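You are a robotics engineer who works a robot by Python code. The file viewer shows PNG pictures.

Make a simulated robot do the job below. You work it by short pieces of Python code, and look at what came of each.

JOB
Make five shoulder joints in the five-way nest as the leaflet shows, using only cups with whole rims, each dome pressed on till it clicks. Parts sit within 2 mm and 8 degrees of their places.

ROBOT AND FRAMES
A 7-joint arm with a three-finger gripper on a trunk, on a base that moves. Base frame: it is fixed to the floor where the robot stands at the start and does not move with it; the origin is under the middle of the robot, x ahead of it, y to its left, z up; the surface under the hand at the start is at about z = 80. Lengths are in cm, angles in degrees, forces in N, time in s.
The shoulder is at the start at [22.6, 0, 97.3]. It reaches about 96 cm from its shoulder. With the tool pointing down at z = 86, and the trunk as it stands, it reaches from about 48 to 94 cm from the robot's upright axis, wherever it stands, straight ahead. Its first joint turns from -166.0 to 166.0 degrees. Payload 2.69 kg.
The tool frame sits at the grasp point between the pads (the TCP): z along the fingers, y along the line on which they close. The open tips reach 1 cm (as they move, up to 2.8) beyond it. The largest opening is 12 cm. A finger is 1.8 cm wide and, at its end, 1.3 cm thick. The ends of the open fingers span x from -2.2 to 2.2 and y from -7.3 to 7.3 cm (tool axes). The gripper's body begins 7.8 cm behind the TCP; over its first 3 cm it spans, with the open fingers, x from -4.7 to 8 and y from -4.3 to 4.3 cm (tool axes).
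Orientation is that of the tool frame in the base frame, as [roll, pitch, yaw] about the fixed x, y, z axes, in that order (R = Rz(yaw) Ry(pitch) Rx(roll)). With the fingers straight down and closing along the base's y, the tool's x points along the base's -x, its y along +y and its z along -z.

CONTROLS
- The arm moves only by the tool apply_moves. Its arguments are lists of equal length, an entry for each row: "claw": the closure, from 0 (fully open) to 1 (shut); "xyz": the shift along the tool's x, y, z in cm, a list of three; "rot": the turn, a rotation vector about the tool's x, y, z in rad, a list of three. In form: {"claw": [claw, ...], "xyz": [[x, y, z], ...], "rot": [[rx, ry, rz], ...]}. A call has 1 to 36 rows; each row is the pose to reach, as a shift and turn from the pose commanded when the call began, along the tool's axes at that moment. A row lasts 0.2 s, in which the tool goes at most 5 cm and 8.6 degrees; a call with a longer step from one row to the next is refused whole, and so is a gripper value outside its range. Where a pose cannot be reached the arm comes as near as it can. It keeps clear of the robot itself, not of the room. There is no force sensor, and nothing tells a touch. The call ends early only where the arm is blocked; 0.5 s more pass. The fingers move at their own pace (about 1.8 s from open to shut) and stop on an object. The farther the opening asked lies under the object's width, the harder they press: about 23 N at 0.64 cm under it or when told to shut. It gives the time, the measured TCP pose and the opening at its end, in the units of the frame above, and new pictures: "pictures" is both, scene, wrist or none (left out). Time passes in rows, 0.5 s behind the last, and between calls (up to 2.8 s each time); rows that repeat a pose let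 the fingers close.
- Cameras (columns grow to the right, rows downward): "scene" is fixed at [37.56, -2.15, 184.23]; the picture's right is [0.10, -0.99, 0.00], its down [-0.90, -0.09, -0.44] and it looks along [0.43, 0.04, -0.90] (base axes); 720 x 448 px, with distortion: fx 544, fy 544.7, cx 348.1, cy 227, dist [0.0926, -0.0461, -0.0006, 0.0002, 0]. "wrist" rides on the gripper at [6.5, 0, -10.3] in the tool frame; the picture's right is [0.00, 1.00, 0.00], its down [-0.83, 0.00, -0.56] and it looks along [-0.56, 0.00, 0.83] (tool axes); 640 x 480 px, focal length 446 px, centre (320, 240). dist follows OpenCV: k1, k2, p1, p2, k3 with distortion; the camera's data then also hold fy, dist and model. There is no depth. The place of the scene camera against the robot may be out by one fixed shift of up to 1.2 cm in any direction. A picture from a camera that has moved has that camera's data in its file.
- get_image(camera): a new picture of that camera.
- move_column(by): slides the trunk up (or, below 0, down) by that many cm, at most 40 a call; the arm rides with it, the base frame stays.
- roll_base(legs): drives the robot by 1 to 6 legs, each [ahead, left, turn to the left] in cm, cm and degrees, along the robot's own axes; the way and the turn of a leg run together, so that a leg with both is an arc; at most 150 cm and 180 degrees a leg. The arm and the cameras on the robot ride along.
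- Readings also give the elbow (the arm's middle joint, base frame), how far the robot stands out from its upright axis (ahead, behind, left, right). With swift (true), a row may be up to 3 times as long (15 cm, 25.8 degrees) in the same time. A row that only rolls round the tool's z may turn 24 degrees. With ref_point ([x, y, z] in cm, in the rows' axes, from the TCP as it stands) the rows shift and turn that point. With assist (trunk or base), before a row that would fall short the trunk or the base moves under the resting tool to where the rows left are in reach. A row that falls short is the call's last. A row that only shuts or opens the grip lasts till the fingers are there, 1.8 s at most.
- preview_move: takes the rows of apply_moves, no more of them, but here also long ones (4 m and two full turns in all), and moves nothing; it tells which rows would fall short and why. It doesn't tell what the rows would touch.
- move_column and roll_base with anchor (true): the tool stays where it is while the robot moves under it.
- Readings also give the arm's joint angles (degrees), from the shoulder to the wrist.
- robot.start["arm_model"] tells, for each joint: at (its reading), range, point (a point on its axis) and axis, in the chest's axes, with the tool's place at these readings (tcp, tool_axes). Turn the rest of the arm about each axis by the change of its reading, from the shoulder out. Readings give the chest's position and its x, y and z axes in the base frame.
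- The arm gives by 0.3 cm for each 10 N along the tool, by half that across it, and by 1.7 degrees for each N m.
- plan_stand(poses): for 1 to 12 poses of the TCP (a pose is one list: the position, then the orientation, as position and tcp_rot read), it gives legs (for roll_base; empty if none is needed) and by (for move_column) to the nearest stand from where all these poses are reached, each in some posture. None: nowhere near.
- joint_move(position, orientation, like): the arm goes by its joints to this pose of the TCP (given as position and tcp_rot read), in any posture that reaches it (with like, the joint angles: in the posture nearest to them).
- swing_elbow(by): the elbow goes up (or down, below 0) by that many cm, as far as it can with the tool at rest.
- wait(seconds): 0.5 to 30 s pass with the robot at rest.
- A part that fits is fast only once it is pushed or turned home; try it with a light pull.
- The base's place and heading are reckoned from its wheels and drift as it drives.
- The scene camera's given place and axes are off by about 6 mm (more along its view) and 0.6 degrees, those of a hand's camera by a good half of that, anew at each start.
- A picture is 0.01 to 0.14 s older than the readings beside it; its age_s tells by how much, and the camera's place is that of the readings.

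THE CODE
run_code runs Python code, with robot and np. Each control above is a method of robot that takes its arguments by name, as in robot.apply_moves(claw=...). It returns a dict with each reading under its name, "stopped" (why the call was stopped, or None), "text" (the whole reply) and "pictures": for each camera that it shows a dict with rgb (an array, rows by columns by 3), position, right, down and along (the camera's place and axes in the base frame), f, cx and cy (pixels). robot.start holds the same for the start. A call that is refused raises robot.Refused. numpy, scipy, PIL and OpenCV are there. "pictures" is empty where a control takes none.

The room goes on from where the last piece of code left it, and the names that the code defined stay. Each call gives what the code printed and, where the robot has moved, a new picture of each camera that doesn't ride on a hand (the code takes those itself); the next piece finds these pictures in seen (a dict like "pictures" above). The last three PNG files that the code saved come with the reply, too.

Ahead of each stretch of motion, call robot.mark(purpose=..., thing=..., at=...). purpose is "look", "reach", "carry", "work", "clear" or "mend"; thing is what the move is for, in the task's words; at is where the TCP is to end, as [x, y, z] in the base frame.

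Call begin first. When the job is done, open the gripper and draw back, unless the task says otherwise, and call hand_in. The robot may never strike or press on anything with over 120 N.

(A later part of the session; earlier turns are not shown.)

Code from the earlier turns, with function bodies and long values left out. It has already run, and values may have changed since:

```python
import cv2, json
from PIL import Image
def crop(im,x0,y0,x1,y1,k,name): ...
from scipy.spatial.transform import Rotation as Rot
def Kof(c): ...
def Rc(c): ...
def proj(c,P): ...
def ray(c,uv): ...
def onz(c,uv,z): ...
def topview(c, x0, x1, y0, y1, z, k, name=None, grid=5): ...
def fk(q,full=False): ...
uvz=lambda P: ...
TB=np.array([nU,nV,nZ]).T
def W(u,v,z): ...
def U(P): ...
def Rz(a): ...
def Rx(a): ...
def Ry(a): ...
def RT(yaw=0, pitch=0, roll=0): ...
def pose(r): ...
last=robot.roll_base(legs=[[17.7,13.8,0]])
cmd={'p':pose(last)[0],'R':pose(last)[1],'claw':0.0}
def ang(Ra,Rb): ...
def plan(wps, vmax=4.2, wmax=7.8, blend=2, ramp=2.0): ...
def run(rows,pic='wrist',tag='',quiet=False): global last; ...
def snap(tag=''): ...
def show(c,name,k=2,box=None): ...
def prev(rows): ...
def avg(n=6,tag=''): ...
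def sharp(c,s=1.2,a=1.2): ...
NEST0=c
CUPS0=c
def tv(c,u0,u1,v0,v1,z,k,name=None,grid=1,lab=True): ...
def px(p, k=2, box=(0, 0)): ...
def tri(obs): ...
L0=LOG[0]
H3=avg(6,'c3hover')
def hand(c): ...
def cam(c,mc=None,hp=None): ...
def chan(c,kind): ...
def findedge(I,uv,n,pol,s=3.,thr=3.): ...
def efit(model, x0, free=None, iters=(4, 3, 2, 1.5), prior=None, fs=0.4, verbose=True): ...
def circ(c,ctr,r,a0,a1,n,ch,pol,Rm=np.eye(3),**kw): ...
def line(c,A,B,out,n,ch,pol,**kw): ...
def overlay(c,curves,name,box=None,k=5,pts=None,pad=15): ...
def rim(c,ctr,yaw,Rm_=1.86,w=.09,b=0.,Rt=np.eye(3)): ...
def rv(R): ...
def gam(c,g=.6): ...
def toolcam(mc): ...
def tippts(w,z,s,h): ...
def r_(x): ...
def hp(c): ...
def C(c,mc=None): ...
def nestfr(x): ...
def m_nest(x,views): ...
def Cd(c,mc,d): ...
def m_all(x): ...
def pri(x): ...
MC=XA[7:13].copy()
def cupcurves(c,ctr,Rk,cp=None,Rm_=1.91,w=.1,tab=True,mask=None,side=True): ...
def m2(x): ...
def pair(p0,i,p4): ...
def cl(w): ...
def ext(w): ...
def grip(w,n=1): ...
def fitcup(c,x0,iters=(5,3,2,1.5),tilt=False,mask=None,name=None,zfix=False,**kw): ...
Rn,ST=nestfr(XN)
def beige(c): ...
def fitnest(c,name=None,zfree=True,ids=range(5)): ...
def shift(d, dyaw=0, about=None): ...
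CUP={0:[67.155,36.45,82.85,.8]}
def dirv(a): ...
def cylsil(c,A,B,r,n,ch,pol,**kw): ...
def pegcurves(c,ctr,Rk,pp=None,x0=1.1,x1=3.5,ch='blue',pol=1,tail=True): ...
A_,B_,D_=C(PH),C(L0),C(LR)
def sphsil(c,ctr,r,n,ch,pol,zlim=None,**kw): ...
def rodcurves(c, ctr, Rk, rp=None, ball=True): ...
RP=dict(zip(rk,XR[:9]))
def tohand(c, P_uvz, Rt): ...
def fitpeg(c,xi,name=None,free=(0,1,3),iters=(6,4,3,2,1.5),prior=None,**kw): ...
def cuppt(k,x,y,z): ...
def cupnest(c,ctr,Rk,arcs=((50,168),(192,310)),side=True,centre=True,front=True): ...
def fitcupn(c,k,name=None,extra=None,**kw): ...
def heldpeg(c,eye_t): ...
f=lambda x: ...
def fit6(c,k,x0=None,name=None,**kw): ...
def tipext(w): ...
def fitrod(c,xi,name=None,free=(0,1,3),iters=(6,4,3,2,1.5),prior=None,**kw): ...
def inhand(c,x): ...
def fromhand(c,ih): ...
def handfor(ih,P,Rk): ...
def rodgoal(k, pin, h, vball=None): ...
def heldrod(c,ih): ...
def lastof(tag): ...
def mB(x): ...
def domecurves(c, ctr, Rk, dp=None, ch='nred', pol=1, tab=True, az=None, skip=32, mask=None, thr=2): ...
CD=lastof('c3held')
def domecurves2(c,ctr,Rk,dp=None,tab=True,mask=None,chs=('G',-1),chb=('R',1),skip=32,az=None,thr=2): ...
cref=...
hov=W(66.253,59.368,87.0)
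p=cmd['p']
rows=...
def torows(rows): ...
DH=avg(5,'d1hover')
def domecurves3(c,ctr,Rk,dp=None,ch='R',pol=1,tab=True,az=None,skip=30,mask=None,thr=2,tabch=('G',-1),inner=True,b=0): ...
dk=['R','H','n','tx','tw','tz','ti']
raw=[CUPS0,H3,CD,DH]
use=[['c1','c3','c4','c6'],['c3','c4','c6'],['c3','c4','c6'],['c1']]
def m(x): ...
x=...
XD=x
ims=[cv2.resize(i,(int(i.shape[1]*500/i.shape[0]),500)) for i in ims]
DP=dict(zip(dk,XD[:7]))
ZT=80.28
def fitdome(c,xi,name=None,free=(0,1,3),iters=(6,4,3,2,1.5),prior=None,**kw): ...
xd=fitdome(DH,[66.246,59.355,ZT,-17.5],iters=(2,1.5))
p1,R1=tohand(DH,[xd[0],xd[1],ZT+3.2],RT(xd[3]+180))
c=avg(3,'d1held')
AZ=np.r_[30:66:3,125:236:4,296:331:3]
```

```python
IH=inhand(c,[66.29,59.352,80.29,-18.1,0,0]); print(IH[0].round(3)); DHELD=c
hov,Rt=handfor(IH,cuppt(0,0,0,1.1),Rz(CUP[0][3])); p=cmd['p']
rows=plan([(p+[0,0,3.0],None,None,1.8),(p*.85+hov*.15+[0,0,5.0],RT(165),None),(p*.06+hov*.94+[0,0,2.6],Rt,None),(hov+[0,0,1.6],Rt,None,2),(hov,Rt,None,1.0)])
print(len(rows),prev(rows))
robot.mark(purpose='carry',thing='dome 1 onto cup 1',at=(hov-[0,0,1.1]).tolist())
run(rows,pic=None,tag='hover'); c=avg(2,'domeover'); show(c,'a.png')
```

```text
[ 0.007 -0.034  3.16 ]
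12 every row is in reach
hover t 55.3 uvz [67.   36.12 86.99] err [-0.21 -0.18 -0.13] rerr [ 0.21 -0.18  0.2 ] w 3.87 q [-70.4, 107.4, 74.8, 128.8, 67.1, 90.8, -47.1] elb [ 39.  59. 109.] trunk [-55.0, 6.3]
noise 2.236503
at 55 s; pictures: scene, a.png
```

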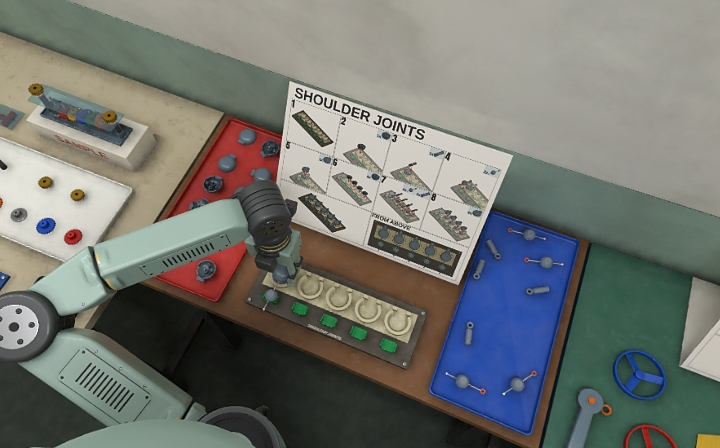

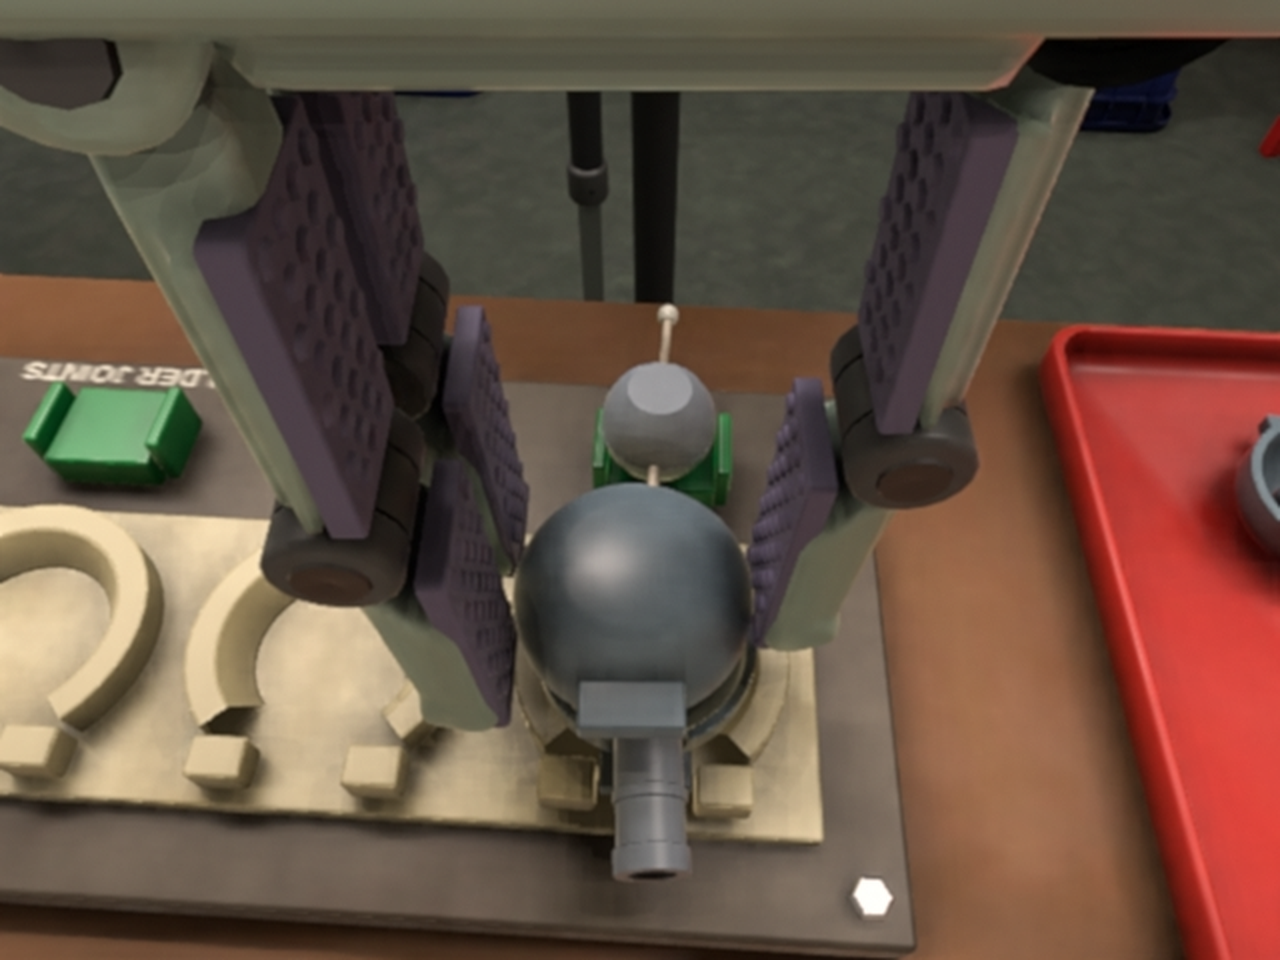

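```python
NP=dict(zs=-.77,xf=2.9,xn=-2.8,yl=15.3,yr=-15.3,px0=2.0,px1=2.75,py0=.9,py1=1.9,pz=-.03)
def nestcurves(cc,x,mk,np_=None,ids=range(5),filled=()):
    q=np_ or NP; Rn,st=nestfr([x[0],x[1],x[2],6.2]); cs=[]; o=np.array([x[0],x[1],x[3]]); L=lambda a,b,z: o+Rn@[a,b,z]
    for i in ids:
        ctr=st[i]+[0,0,x[3]]; y=(2-i)*6.2
        cs.append(circ(cc,ctr,2.595,50,310,60,'L',-1,Rn,thr=2,mask=mk))
        if i not in filled: cs.append(circ(cc,ctr,2.012,50,310,60,'L',1,Rn,thr=2,mask=mk))
        for sg in (1,-1):
            cs.append(line(cc,L(q['px0'],y+sg*1.05,q['pz']),L(q['px0'],y+sg*1.6,q['pz']),Rn@[-1,0,0],4,'L',-1,thr=3,mask=mk))
            cs.append(line(cc,L(q['px1'],y+sg*1.05,q['pz']),L(q['px1'],y+sg*1.75,q['pz']),Rn@[1,0,0],4,'L',-1,thr=3))
        cs.append(line(cc,L(q['xn'],y-2.8,q['zs']),L(q['xn'],y+2.8,q['zs']),Rn@[-1,0,0],16,'R',-1,thr=5))
        cs.append(line(cc,L(q['xf'],y-2.9,q['zs']),L(q['xf'],y-2.3,q['zs']),Rn@[1,0,0],4,'R',-1,thr=5))
        cs.append(line(cc,L(q['xf'],y+2.3,q['zs']),L(q['xf'],y+2.9,q['zs']),Rn@[1,0,0],4,'R',-1,thr=5))
    if 0 in ids: cs.append(line(cc,L(-2.6,q['yl'],q['zs']),L(2.7,q['yl'],q['zs']),Rn@[0,1,0],24,'R',-1,thr=5))
    if 4 in ids: cs.append(line(cc,L(-2.6,q['yr'],q['zs']),L(2.7,q['yr'],q['zs']),Rn@[0,-1,0],24,'R',-1,thr=5))
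    return cs
DO=avg(4,'domeover')
views=[NEST0,L0,lastof('s1hover'),lastof('pegover'),lastof('rodrel'),DO]
masks=[beige(v) for v in views]; vis=[[i for i in range(5) if -40<proj(C(v),W(*(ST[i]+[0,0,82.1])))[0]<680] for v in views]
xs=[fitnest(v)[0] for v in views]; print(np.round(xs,3))
A_=C(NEST0); print(U(onz(A_,px((360,524)),81.33))-[67.138,24.047,0],U(onz(A_,px((320,737)),81.33))-[67.138,24.047,0],U(onz(C(L0),px((995,277),8,(110,195)),81.33))-[67.138,24.047,0])
nk=list(NP); cams=[C(v) for v in views]
def mN(x):
    q=dict(zip(nk,x[:10])); cs=[]
    for k in range(len(views)): cs+=nestcurves(cams[k],x[10+4*k:14+4*k],masks[k],q,vis[k],filled=(0,) if k>2 else ())
    return cs
x=efit(mN,np.r_[[NP[k] for k in nk],np.ravel(xs)],free=range(10),iters=(7,5,3))
x=efit(mN,x,iters=(2,1.5)); print(dict(zip(nk,x[:10].round(3)))); print(x[10:].reshape(-1,4).round(3)); XNP=x
overlay(DO,mN(x),'a.png')
```

```text
noise 2.6573203
n 503 of 560 med 0.086 inl 1.0
n 179 of 560 med 0.082 inl 1.0
n 256 of 420 med 0.11 inl 0.98
n 157 of 280 med 0.194 inl 0.92
n 176 of 420 med 0.147 inl 0.93
Traceback (most recent call last):
  File "code49", line 21, in <module>
    xs=[fitnest(v)[0] for v in views]; print(np.round(xs,3))
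        ~~~~~~~^^^
  File "code22", line 17, in fitnest
    x=efit(f,[XN[0],XN[1],XN[2],82.1],free=[0,1,2,3] if zfree else [0,1,2],iters=(5,3,2,1.5))
  File "code12", line 50, in efit
    sol=least_squares(res,x[free],loss='cauchy',f_scale=max(fs,s/4),x_scale='jac'); x[free]=sol.x
ValueError: could not broadcast input array from shape (16,) into shape (136,)
at 55 s; pictures: none, as the robot has not moved
```

```python
def visible(cc): return [i for i in range(5) if -60<proj(cc,W(*(ST[i]+[0,0,82.1])))[0]<700]
def fitnest0(c):
    cc=C(c); mk=beige(c); ids=visible(cc)
    f=lambda x: [q for q in nestcurves(cc,x,mk,None,ids) if len(q['P'])==60]
    return efit(f,[67.138,24.06,0,82.08],iters=(7,5,3,2,1.5))
xs=[fitnest0(v) for v in views]; print(np.round(xs,3))
A_=C(NEST0); print(U(onz(A_,px((360,524)),81.33))-[67.138,24.047,0],U(onz(A_,px((320,737)),81.33))-[67.138,24.047,0],U(onz(C(L0),px((995,277),8,(110,195)),81.33))-[67.138,24.047,0])
nk=list(NP); cams=[C(v) for v in views]
def mN(x):
    q=dict(zip(nk,x[:10])); cs=[]
    for k in range(len(views)): cs+=nestcurves(cams[k],x[10+4*k:14+4*k],masks[k],q,vis[k],filled=(0,) if k>2 else ())
    return cs
x=efit(mN,np.r_[[NP[k] for k in nk],np.ravel(xs)],free=range(10),iters=(7,5,3))
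x=efit(mN,x,iters=(2,1.5)); print(dict(zip(nk,x[:10].round(3)))); print(x[10:].reshape(-1,4).round(3)); XNP=x
overlay(DO,mN(x),'a.png',box=(0,220,450,450),k=3)
```

```text
n 431 of 480 med 0.082 inl 1.0
n 154 of 480 med 0.096 inl 1.0
n 218 of 360 med 0.09 inl 0.99
n 163 of 360 med 0.188 inl 0.95
n 148 of 360 med 0.147 inl 0.95
n 120 of 360 med 0.318 inl 0.72
[[67.134 24.037 -0.02  82.073]
 [67.158 24.077  0.058 82.077]
 [67.156 24.13   0.018 82.062]
 [67.116 24.057  0.071 82.091]
 [67.118 24.094 -0.004 82.149]
 [67.208 24.121 -0.107 81.97 ]]
[ 2.9756369  15.53115005 81.33      ] [-3.02574115 15.49247759 81.33      ] [  2.98429641 -15.58242304  81.33      ]
n 1715 of 3004 med 0.126 inl 0.93
code12:52: RuntimeWarning: invalid value encountered in sqrt
  try: sd=np.sqrt(np.diag(np.linalg.pinv(sol.jac.T@sol.jac)))*np.median(np.abs(r))*1.5
n 1686 of 3004 med 0.118 inl 0.95
{'zs': np.float64(-0.813), 'xf': np.float64(2.985), 'xn': np.float64(-2.997), 'yl': np.float64(15.262), 'yr': np.float64(-15.6), 'px0': np.float64(1.96), 'px1': np.float64(2.699), 'py0': np.float64(524851039.049), 'py1': np.float64(-91879394.432), 'pz': np.float64(-0.034)}
[[67.133 24.036 -0.017 82.074]
 [67.108 24.034  0.121 82.153]
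 [67.157 24.129  0.013 82.06 ]
 [67.105 24.056  0.025 82.091]
 [67.108 24.101 -0.054 82.162]
 [67.211 24.121 -0.054 81.968]]
at 55 s; pictures: a.png
```

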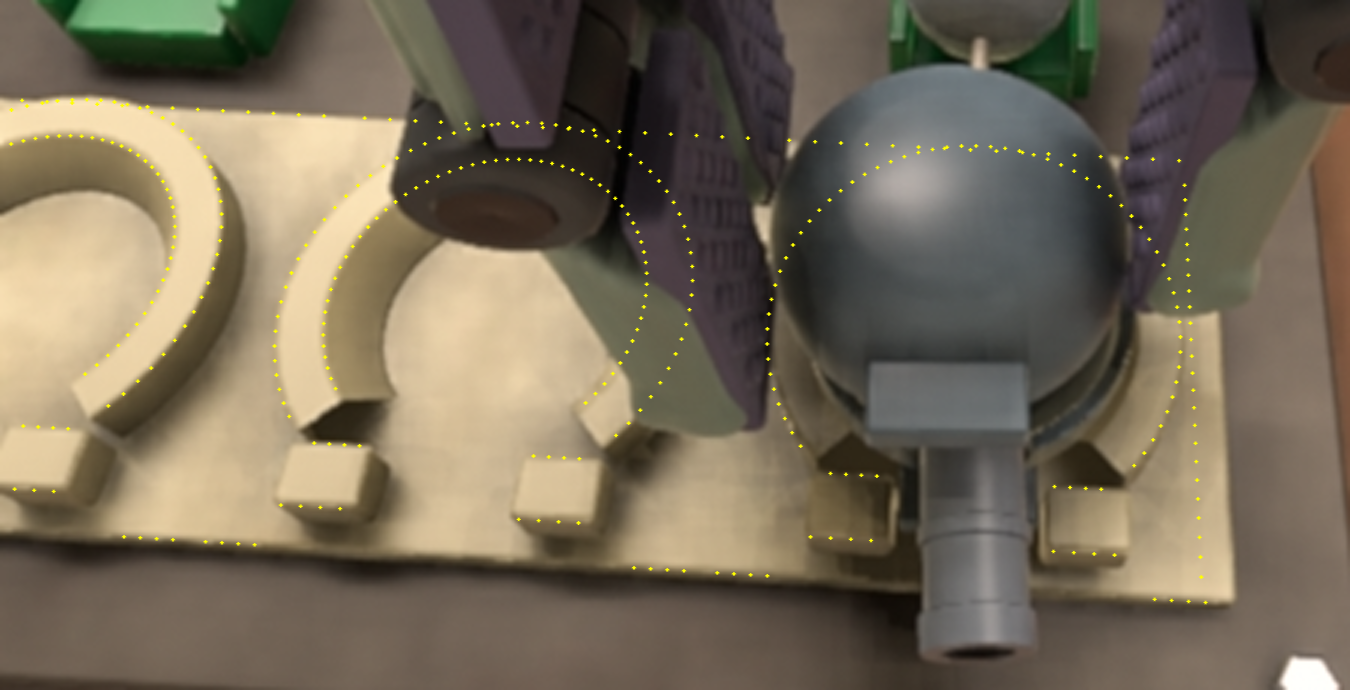

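```python
NP.update(zs=-.8,xf=2.99,xn=-2.99,yl=15.5,yr=-15.5,px0=1.97,px1=2.7,pz=-.02)
XN=np.array([67.138,24.06,0,82.08]); Rn,ST=nestfr([67.138,24.06,0,6.2])
_hp0=hp
def hp(c): return c['hp'] if 'hp' in c else _hp0(c)
FILLED={0}
def resect(c,name=None,extra=None):
    c.pop('hp',None); mk=beige(c); ids=visible(C(c))
    def f(d):
        cc=Cd(c,MC,d); return nestcurves(cc,XN,mk,None,ids,FILLED)+(extra(cc) if extra else [])
    d=efit(f,np.zeros(6),free=[0,1,2],iters=(7,5,3),verbose=False)
    d=efit(f,d,iters=(2,1.5,1.5),prior=lambda d: d[3:]/.12*.6)
    print('resect',d.round(3),'sd',efit.sd.round(3))
    if name: overlay(c,f(d),name,box=(0,100,640,480),k=2)
    p,Rh=hp(c); c['hp']=(p+TB@d[:3],Rot.from_rotvec(TB@np.radians(d[3:6])).as_matrix()@Rh); return d
RR=lastof('rodrel'); resect(RR); x6=fit6(RR,0,[67.2,36.35,82.85,2.5,0,0],front=False,arcs=((28,168),(192,332))); print('cup (rod view)',x6.round(3))
cc=C(RR); x4=efit(lambda x: cupnest(cc,x[:3],Rz(x[3]),front=False,centre=False,arcs=((28,168),(192,332))),[67.2,36.35,82.83,2.5],free=[0,1,3]); print(x4.round(3))
xr=fitrod(RR,[62.25,36.36,83.98,-1.5,0,0],free=range(6),ball=False,iters=(3,2,1.5)); print('rod',xr.round(3))
resect(DO,'a.png'); xd=fromhand(DO,IH); print('dome from hand',xd.round(3))
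xd2=fitdome(DO,xd,free=(0,1,3),az=np.r_[150:211:4],ch='G',pol=0,tabch=('G',0),iters=(2,1.5)); print('dome seen',xd2.round(3))
cc=C(DO); f=lambda x:[circ(cc,x,RP['tr'],0,350,36,'G',0,thr=1)]; print('ball top',efit(f,xr[:3],free=[0,1]).round(3))
g=lambda x:[circ(cc,x,2.0,a0,a1,14,'blue',-1,thr=1.5) for a0,a1 in ((28,70),(-55,-28))]
x=efit(g,[67.2,36.35,82.83],free=[0,1]); print('cup rim here',x.round(3))
overlay(DO,fitdome.curves+g(x),'b.png')
```

```text
n 216 of 444 med 0.165 inl 0.96
resect [ 0.019 -0.043 -0.073  0.019 -0.02   0.051] sd [0.007 0.006 0.011 0.039 0.038 0.033]
n 90 of 92 med 0.136 inl 0.99
cup (rod view) [67.232 36.353 82.808  2.636  0.026  0.132]
n 90 of 92 med 0.157 inl 1.0
[67.214 36.353 82.83   2.62 ]
n 116 of 124 med 0.274 inl 0.87
rod [62.259 36.35  83.981 -1.554 -0.131  0.159]
n 186 of 444 med 0.441 inl 0.71
resect [-0.123 -0.169 -0.054  0.019  0.04  -0.096] sd [0.016 0.017 0.019 0.133 0.165 0.062]
dome from hand [67.009 36.052 83.863  2.68  -0.076  0.131]
n 53 of 56 med 0.221 inl 0.68
dome seen [66.963 36.06  83.863  3.157 -0.076  0.131]
n 33 of 36 med 0.128 inl 0.73
ball top [62.265 36.307 83.981]
n 28 of 28 med 0.161 inl 0.96
cup rim here [67.124 36.293 82.83 ]
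at 55 s; pictures: a.png, b.png
```

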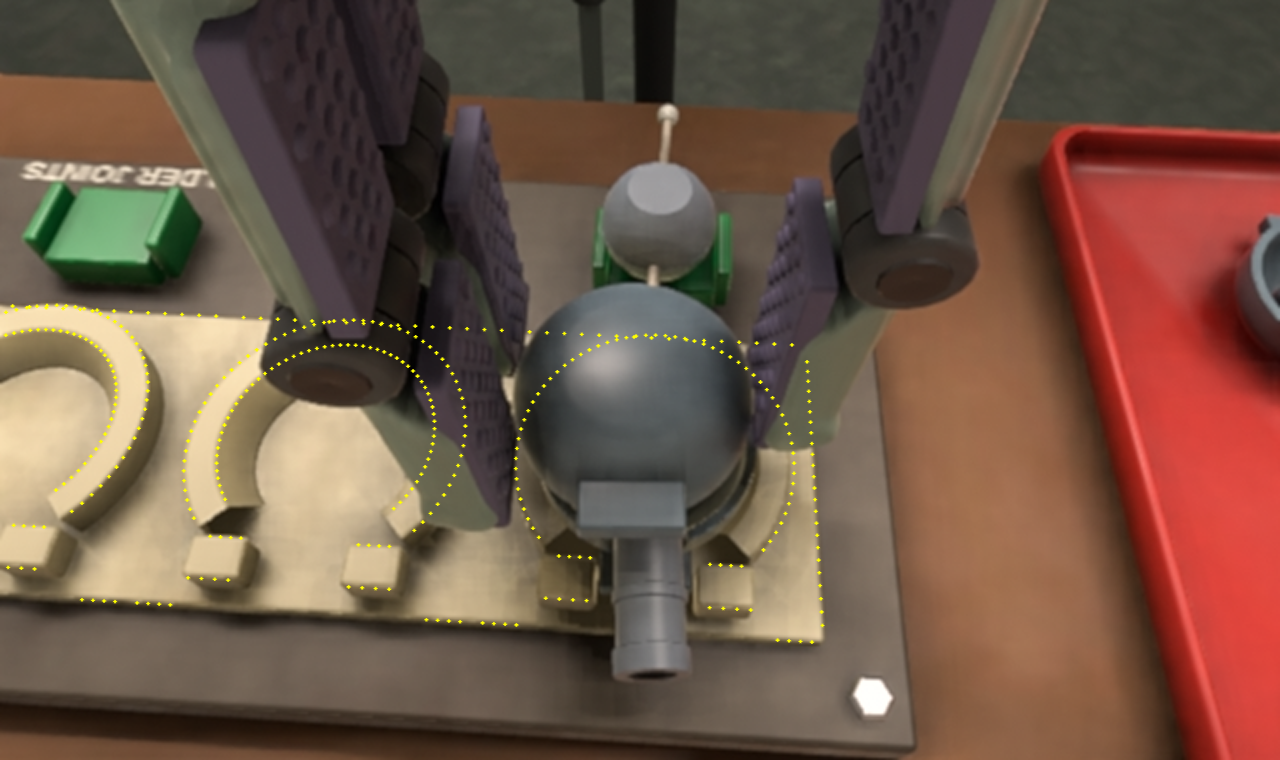

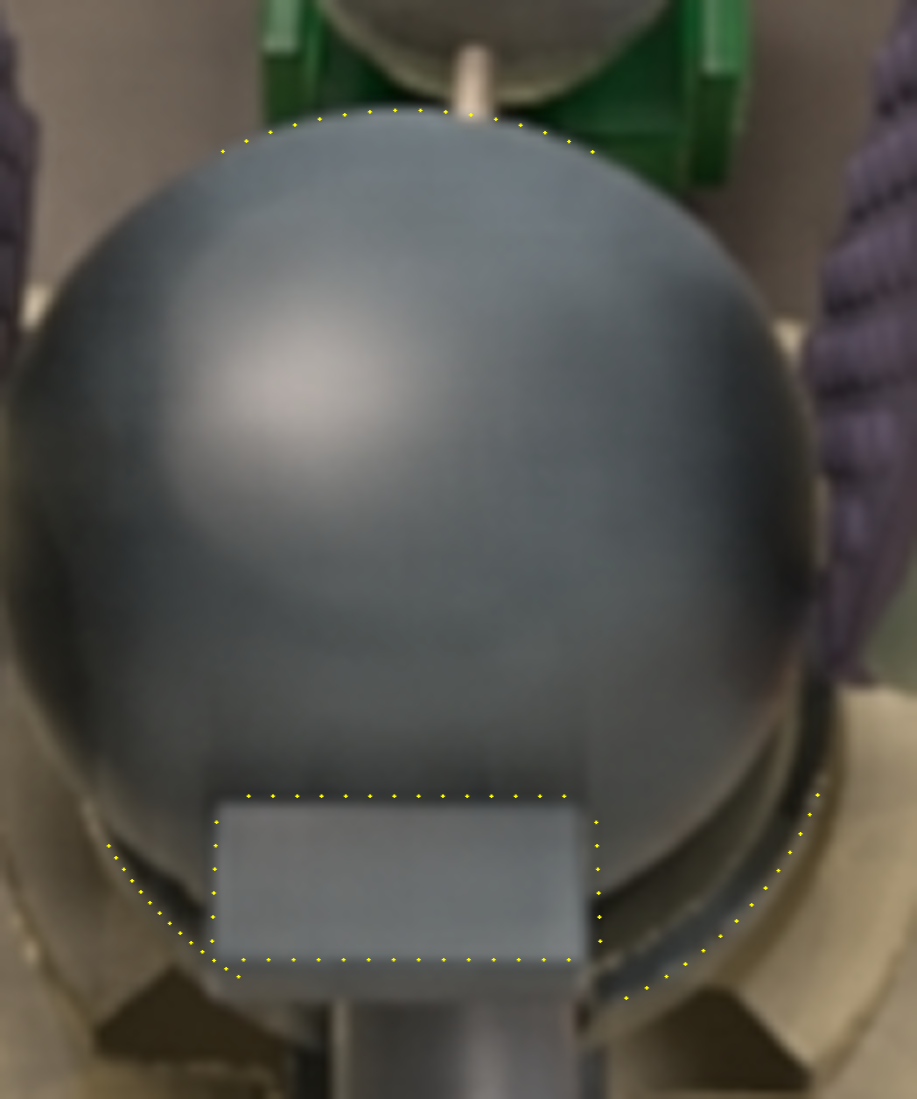

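```python
NP.update(yl=15.6,yr=-15.6)
for v in views: v.pop('hp',None)
cams=[C(v) for v in views]
x=efit(mN,np.r_[[NP[k] for k in nk],np.ravel(xs)],free=[0,1,2,3,4,5,6,9]+list(range(10,34)),iters=(3,2,1.5)); print(dict(zip(nk,x[:10].round(3)))); print(x[10:].reshape(-1,4).round(3))
NP.update(dict(zip(nk,x[:10])))
resect(RR); cc=C(RR); x4=efit(lambda x: cupnest(cc,x[:3],Rz(x[3]),front=False,centre=False,arcs=((28,168),(192,332))),[67.2,36.35,82.83,2.5],free=[0,1,3]); print('cup',x4.round(3))
xr=fitrod(RR,[62.25,36.36,83.98,-1.5,0,0],free=range(6),ball=False,iters=(3,2,1.5)); print('rod',xr.round(3))
resect(DO,'a.png'); xd=fromhand(DO,IH); print('dome from hand',xd.round(3))
cc=C(DO); f=lambda x:[circ(cc,x,RP['tr'],0,350,36,'G',0,thr=1)]; print('ball top',efit(f,xr[:3],free=[0,1]).round(3))
overlay(DO,domecurves3(cc,xd[:3],Rz(xd[3]))+[circ(cc,x4[:3],r,-70,70,30,'G',0) for r in (2,1.82)],'b.png')
```

```text
n 1733 of 3004 med 0.116 inl 0.95
{'zs': np.float64(-0.823), 'xf': np.float64(2.991), 'xn': np.float64(-2.994), 'yl': np.float64(15.601), 'yr': np.float64(-15.596), 'px0': np.float64(1.966), 'px1': np.float64(2.705), 'py0': np.float64(0.9), 'py1': np.float64(1.9), 'pz': np.float64(-0.042)}
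[[67.134 24.036 -0.016 82.072]
 [67.11  24.036  0.12  82.151]
 [67.157 24.128  0.013 82.059]
 [67.106 24.055  0.036 82.089]
 [67.111 24.098 -0.069 82.159]
 [67.23  24.148  0.046 82.014]]
n 218 of 444 med 0.127 inl 0.94
resect [ 0.016 -0.035 -0.061 -0.01   0.119  0.037] sd [0.005 0.005 0.01  0.029 0.042 0.024]
n 90 of 92 med 0.18 inl 0.98
cup [67.206 36.358 82.83   2.622]
n 116 of 124 med 0.273 inl 0.87
rod [62.253 36.357 83.992 -1.569  0.005  0.125]
n 193 of 444 med 0.363 inl 0.75
resect [-0.086 -0.083  0.061 -0.041 -0.002 -0.023] sd [0.012 0.017 0.018 0.129 0.098 0.054]
dome from hand [67.049 36.134 83.979  2.753 -0.115  0.069]
n 31 of 36 med 0.08 inl 0.77
ball top [62.227 36.383 83.992]
at 55 s; pictures: a.png, b.png
```

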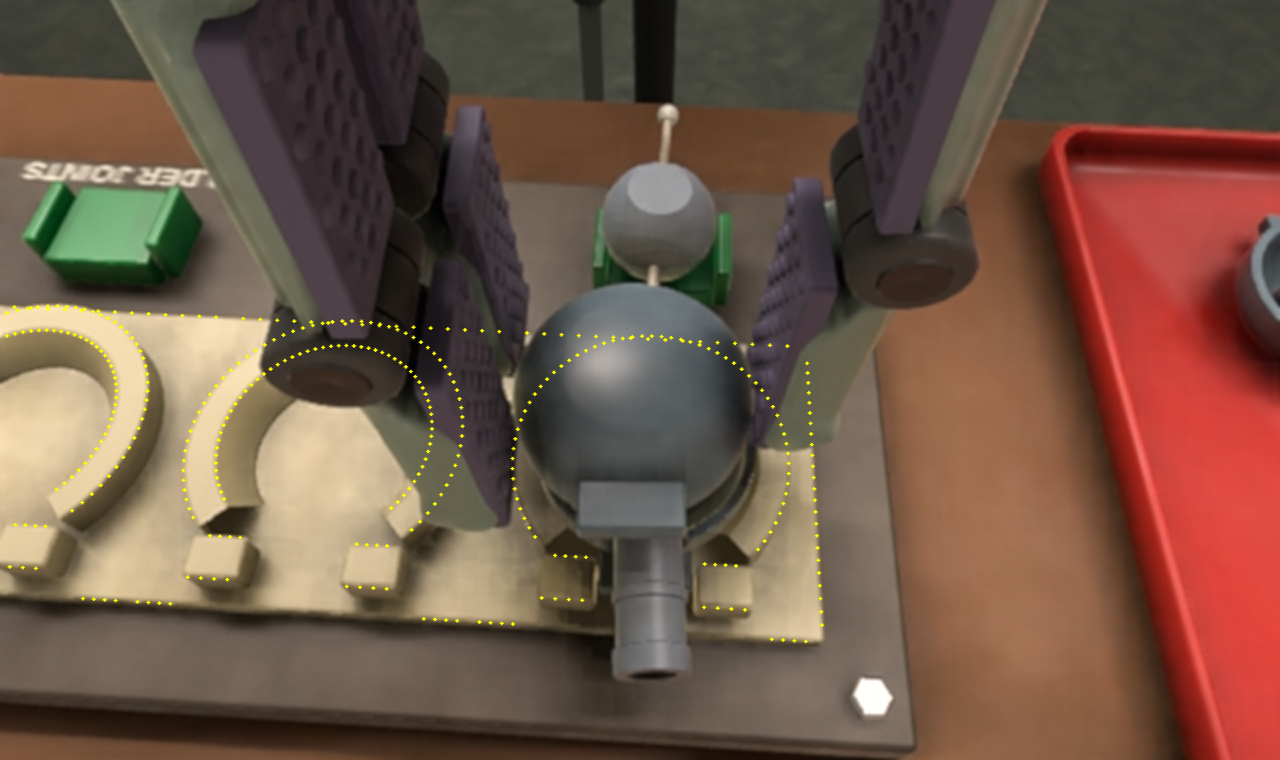

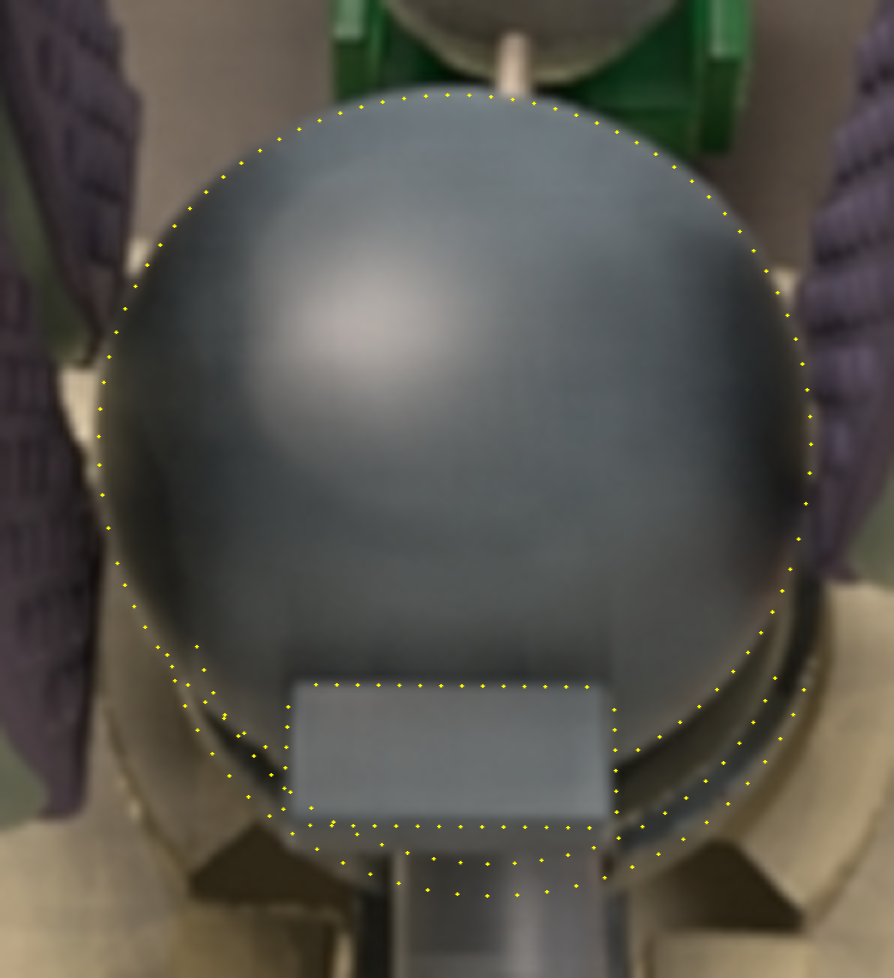

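```python
CUP[0]=[67.2,36.36,82.83,2.62]
IH=inhand(DO,xd+[-.025,0,0,0,0,0])
p1,R1=shift([.175,.23,-.6],-.1)
robot.mark(purpose='carry',thing='dome 1 onto cup 1',at=(p1-[0,0,.55]).tolist())
run(plan([(p1,R1,None,.35)],blend=1),pic=None,tag='pre')
c=avg(4,'domepre'); resect(c); xd=fromhand(c,IH); print('dome',xd.round(3),'cup-dome',(np.array(CUP[0])-xd[:4]).round(3))
cc=C(c); f=lambda x:[circ(cc,x,RP['tr'],0,350,36,'G',0,thr=1)]; print('ball top',efit(f,xr[:3],free=[0,1]).round(3))
overlay(c,domecurves3(cc,xd[:3],Rz(xd[3]))+[circ(cc,CUP[0][:3],r,-70,70,30,'G',0) for r in (2,1.82)],'b.png')
```

```text
pre t 56.2 uvz [67.27 36.37 86.36] err [-0.12 -0.16 -0.16] rerr [ 0.11 -0.18  0.2 ] w 3.87 q [-70.4, 107.0, 75.8, 128.7, 68.0, 90.3, -46.7] elb [ 39.  59. 109.] trunk [-55.0, 6.3]
noise 3.0658922
n 187 of 444 med 0.368 inl 0.78
resect [-0.104 -0.069  0.017 -0.006  0.044 -0.059] sd [0.013 0.012 0.015 0.097 0.126 0.053]
dome [67.222 36.404 83.331  2.707 -0.102  0.103] cup-dome [-0.022 -0.044 -0.501 -0.087]
n 33 of 36 med 0.103 inl 0.79
ball top [62.223 36.377 83.992]
at 56 s; pictures: scene, b.png
```

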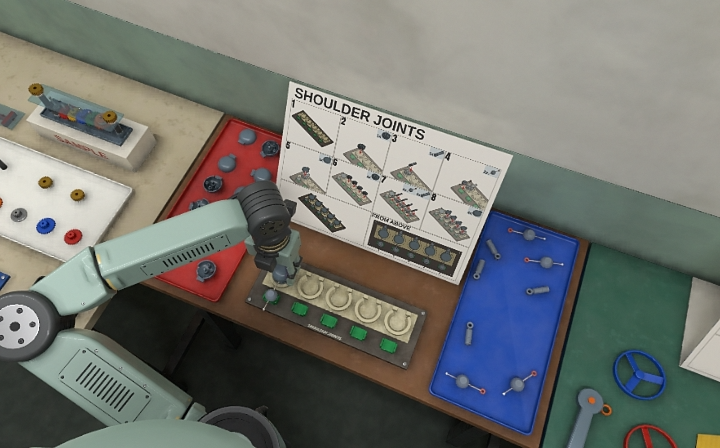

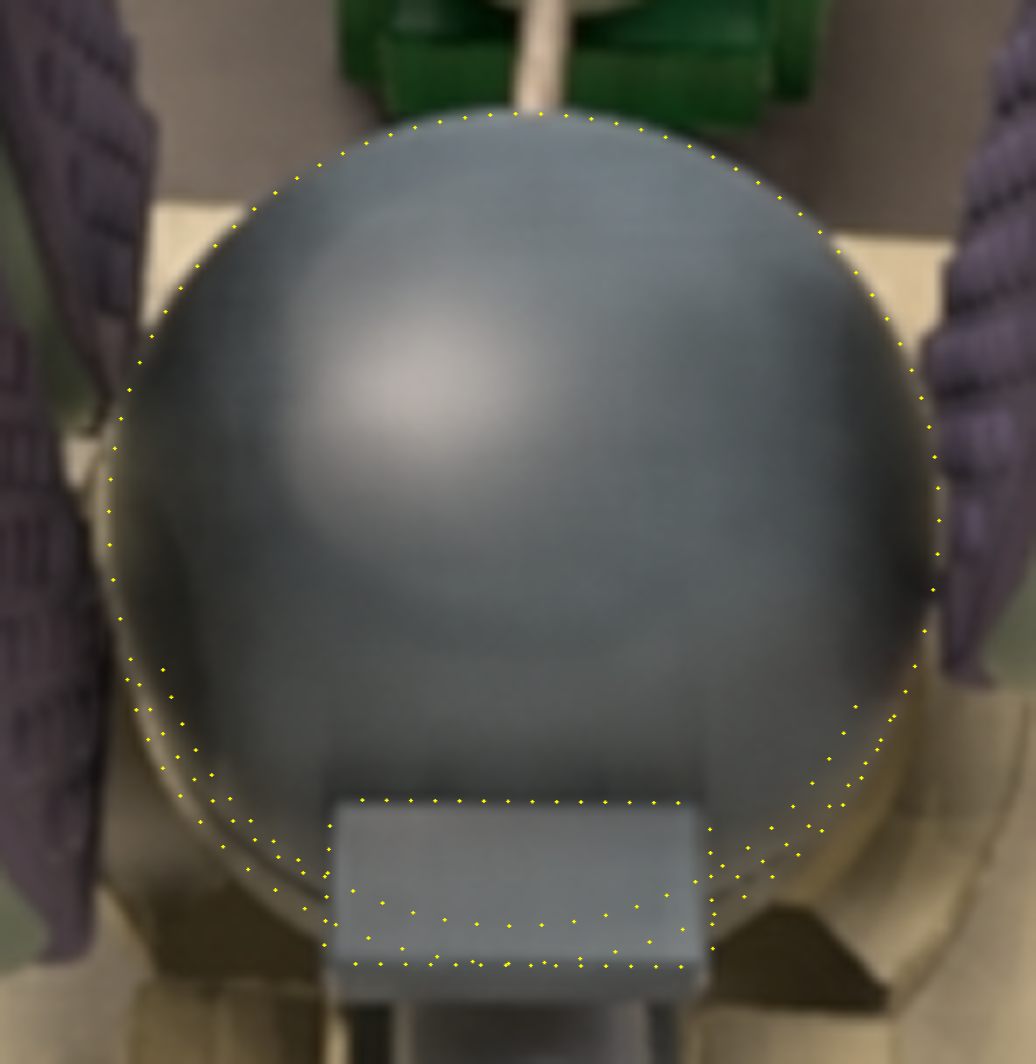

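```python
def domestate(tag,k,name=None):
    c=avg(4,tag); resect(c); xd=fromhand(c,IH); cc=C(c)
    f=lambda x: domecurves3(cc,x[:3],Rz(x[3])@Ry(xd[4])@Rx(xd[5]),az=np.r_[150:211:4],ch='G',pol=0,tabch=('G',0))
    ax=U(hp(c)[1]@[0,0,-1]); g=lambda y: f(np.r_[xd[:3]+ax*y[0],xd[3]]); y=efit(g,[0.],iters=(4,3,2,1.5),verbose=False)
    print('hand-dome',xd.round(3),'cup-dome',(np.array(CUP[k])-xd[:4]).round(3),'slip up',y.round(3),'cmd z-hand z',(cmd['p'][2]-hp(c)[0][2]).round(3),'w',last['width'])
    if name: overlay(c,g(y),name,pad=45)
    return c,xd,y[0]
p1,R1=shift([-.02,-.035,-.7])
robot.mark(purpose='work',thing='press dome 1 on till it clicks',at=p1.tolist())
run(plan([(p1,R1,None,.25)],blend=1),pic=None,tag='press1')
c,xd,sl=domestate('press1',0,'a.png')
```

```text
press1 t 57.3 uvz [67.29 36.32 86.02] err [-0.07 -0.17  0.2 ] rerr [ 0.21 -0.18  0.3 ] w 3.87 q [-70.3, 106.8, 76.5, 129.0, 68.7, 89.9, -46.9] elb [ 39.  59. 109.] trunk [-55.0, 6.3]
noise 2.4025
n 183 of 444 med 0.336 inl 0.77
resect [-0.067 -0.047  0.083 -0.022  0.026 -0.006] sd [0.01  0.01  0.013 0.088 0.092 0.046]
hand-dome [67.221 36.427 82.878  2.749 -0.109  0.172] cup-dome [-0.021 -0.067 -0.048 -0.129] slip up [0.044] cmd z-hand z -0.217 w 3.87
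at 57 s; pictures: scene, a.png
```

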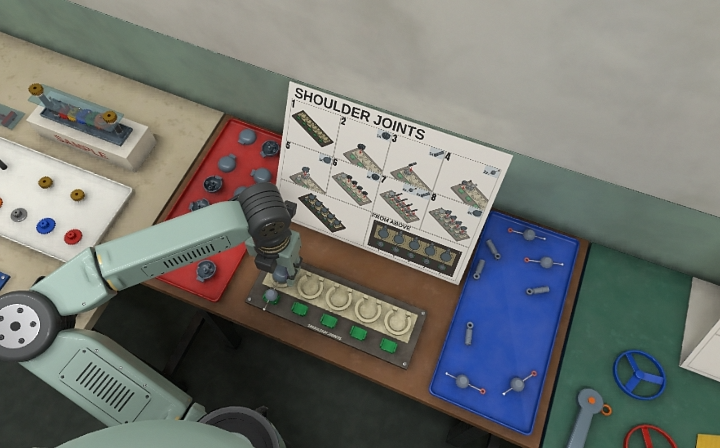

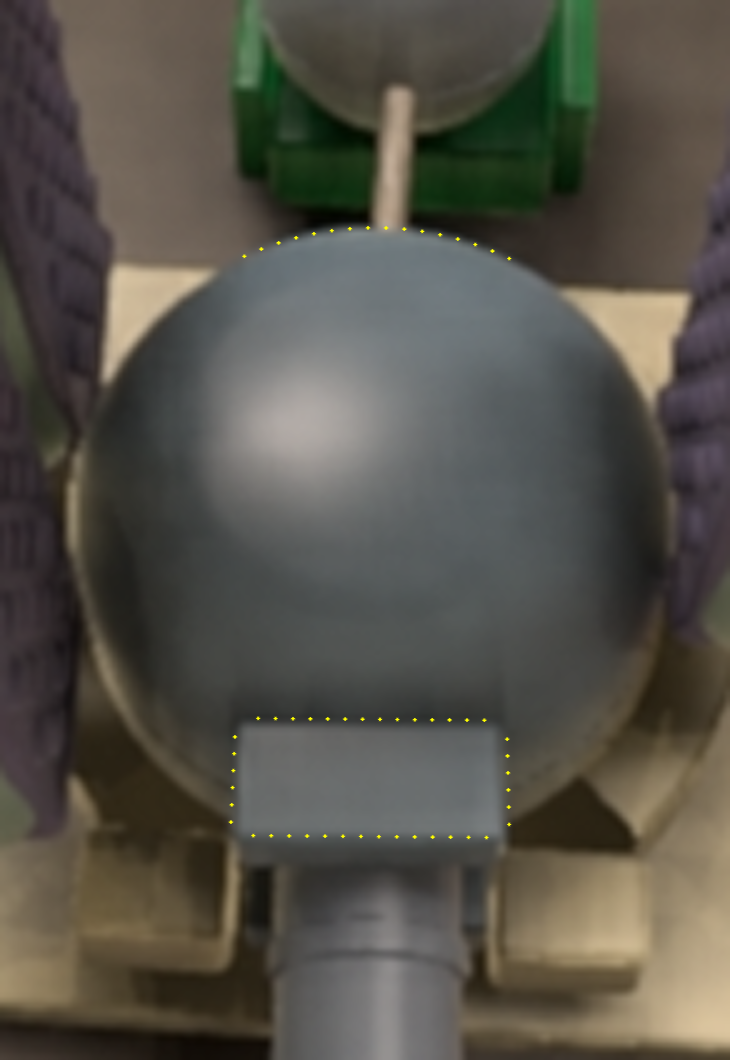

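```python
p1,R1=shift([0,-.01,-.6])
robot.mark(purpose='work',thing='press dome 1 on till it clicks',at=p1.tolist())
run(plan([(p1,R1,None,.3)],blend=1),pic=None,tag='press2')
c,xd,sl=domestate('press2',0,'a.png')
```

```text
press2 t 58.5 uvz [67.43 36.52 85.87] err [0.07 0.04 0.65] rerr [ 0.2  -0.08  0.  ] w 3.87 q [-70.2, 106.7, 76.8, 128.9, 69.1, 89.8, -46.6] elb [ 39.  59. 108.] trunk [-55.0, 6.3]
noise 4.4853034
n 172 of 444 med 0.359 inl 0.8
resect [-0.069 -0.035  0.353 -0.025  0.088  0.066] sd [0.016 0.012 0.016 0.101 0.167 0.06 ]
hand-dome [67.297 36.476 82.75   2.532 -0.222  0.211] cup-dome [-0.097 -0.116  0.08   0.088] slip up [0.211] cmd z-hand z -0.69 w 3.87
at 58 s; pictures: scene, a.png
```

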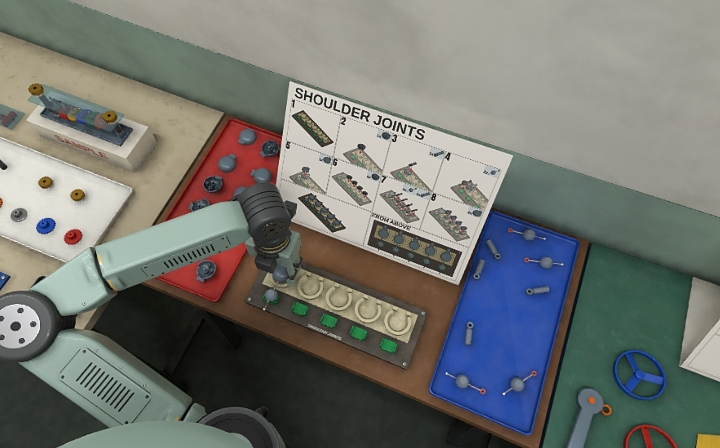

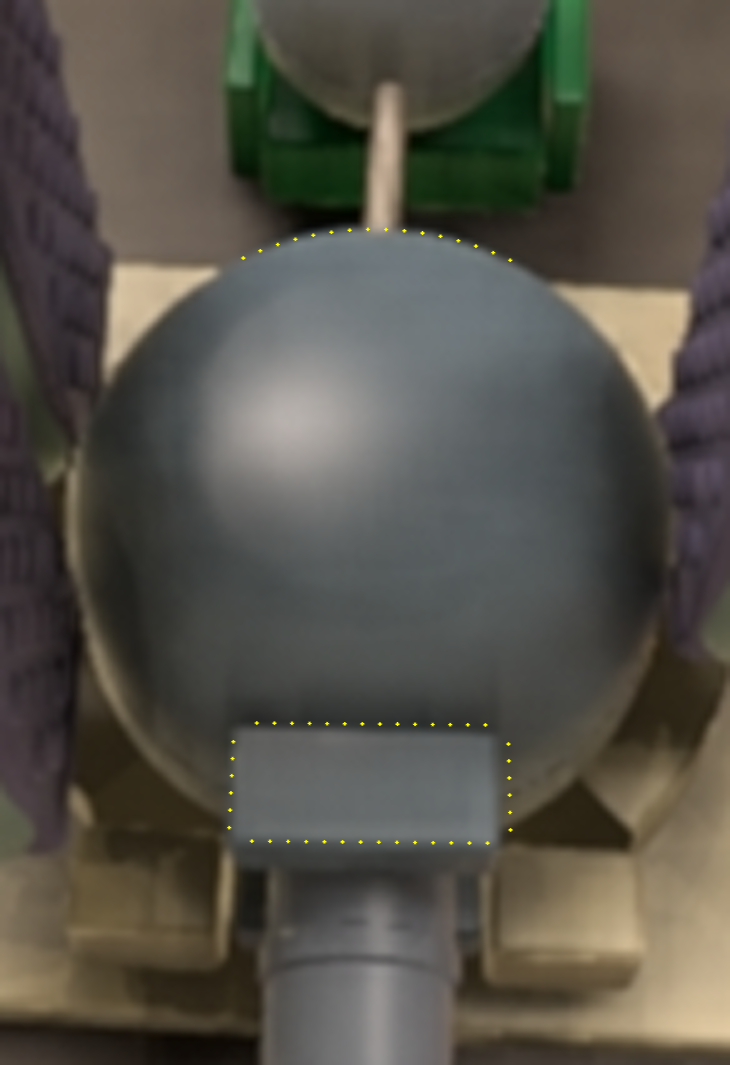

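```python
PR=c
p1,R1=shift([-.06,-.03,.69+.33])
robot.mark(purpose='work',thing='light pull on dome 1 to check the click',at=p1.tolist())
run(plan([(p1,R1,None,.4)],blend=1),pic=None,tag='pull')
c,xd,sl=domestate('pull',0)
def side(cs,name,box,k):
    ims=[cv2.resize(np.ascontiguousarray(sharp(q,1,.6)['rgb'][::-1,::-1][box[1]:box[3],box[0]:box[2]]),None,fx=k,fy=k,interpolation=cv2.INTER_CUBIC) for q in cs]; Image.fromarray(np.hstack(ims)).save(name)
side([lastof('press1'),PR,c],'a.png',(245,120,395,440),4)
```

```text
pull t 59.7 uvz [67.26 36.47 86.22] err [-0.05  0.02 -0.02] rerr [ 0.19  0.02 -0.2 ] w 3.87 q [-70.2, 107.0, 76.2, 128.8, 68.2, 90.2, -46.5] elb [ 39.  59. 109.] trunk [-55.0, 6.3]
noise 4.172195
n 180 of 444 med 0.363 inl 0.77
resect [-0.072 -0.061 -0.007 -0.164  0.069 -0.045] sd [0.016 0.02  0.023 0.183 0.159 0.07 ]
hand-dome [67.158 36.388 83.074  2.389  0.167  0.073] cup-dome [ 0.042 -0.028 -0.244  0.231] slip up [0.23] cmd z-hand z 0.006 w 3.87
at 60 s; pictures: scene, a.png
```

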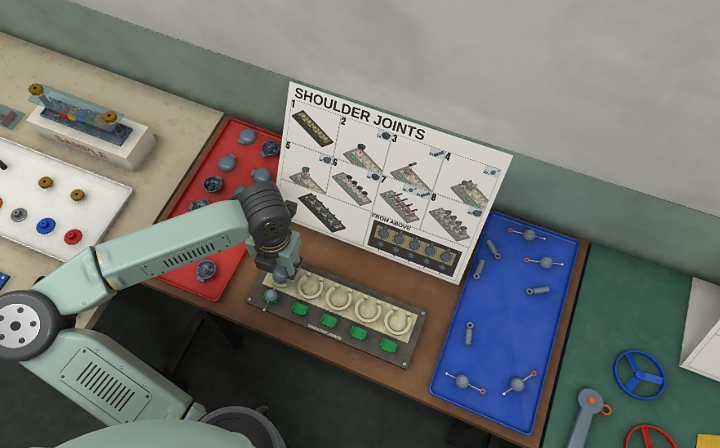

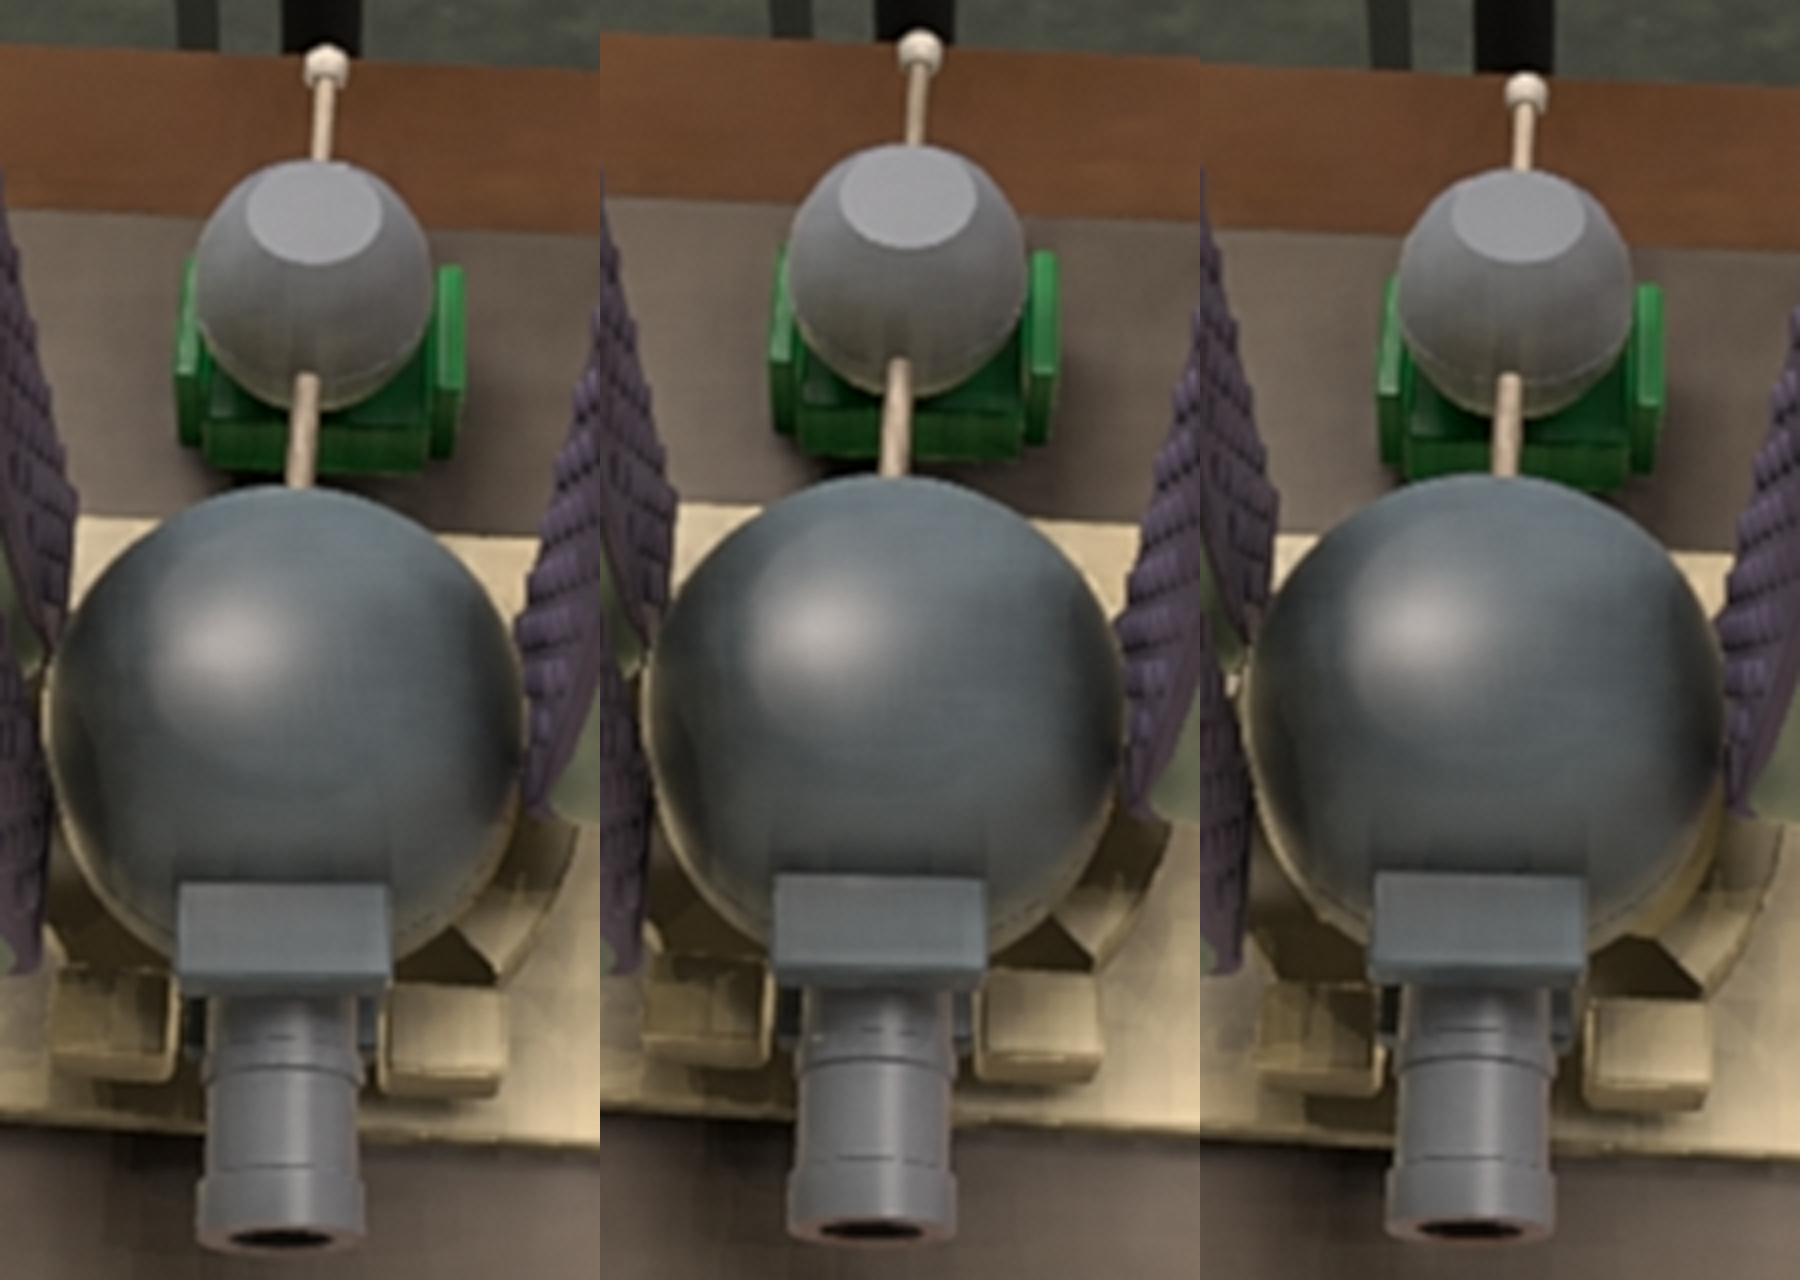

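```python
p1,R1=shift([0,.03,-.36],-1.0)
robot.mark(purpose='carry',thing='joint 1 back into its seat',at=p1.tolist())
run(plan([(p1,R1,None,.3)],blend=1),pic=None,tag='reseat')
robot.mark(purpose='clear',thing='dome 1',at=p1.tolist())
run(grip(4.9),pic=None,tag='open')
c=avg(4,'domerel'); resect(c); cc=C(c)
kw=dict(az=np.r_[30:331:4],ch='G',pol=0,tabch=('G',0))
xd=fitdome(c,[67.15,36.43,82.85,1.5],free=(0,1,2,3),iters=(3,2,1.5),name='b.png',**kw); print(xd.round(3),(xd[:2]-ST[0][:2]).round(3))
show(sharp(c,1,.6),'a.png',4,(200,120,440,450))
```

```text
reseat t 60.6 uvz [67.15 36.52 85.89] err [-0.16  0.04  0.01] rerr [-0.1  -0.09  0.1 ] w 3.87 q [-70.4, 106.5, 76.5, 129.0, 68.7, 90.0, -45.7] elb [ 39.  59. 108.] trunk [-55.0, 6.3]
open t 61.1 uvz [67.3  36.46 85.81] err [-0.   -0.02 -0.07] rerr [-0.1  -0.09  0.  ] w 4.95 q [-70.4, 106.5, 76.6, 129.1, 68.8, 89.9, -45.7] elb [ 39.  59. 108.] trunk [-55.0, 6.3]
noise 2.992271
n 163 of 444 med 0.291 inl 0.76
resect [-0.05  -0.069 -0.002 -0.014  0.076 -0.063] sd [0.011 0.009 0.012 0.076 0.124 0.041]
n 97 of 116 med 0.396 inl 0.72
[67.228 36.399 83.072  2.25   0.     0.   ] [ 0.09  -0.061]
at 61 s; pictures: scene, b.png, a.png
```

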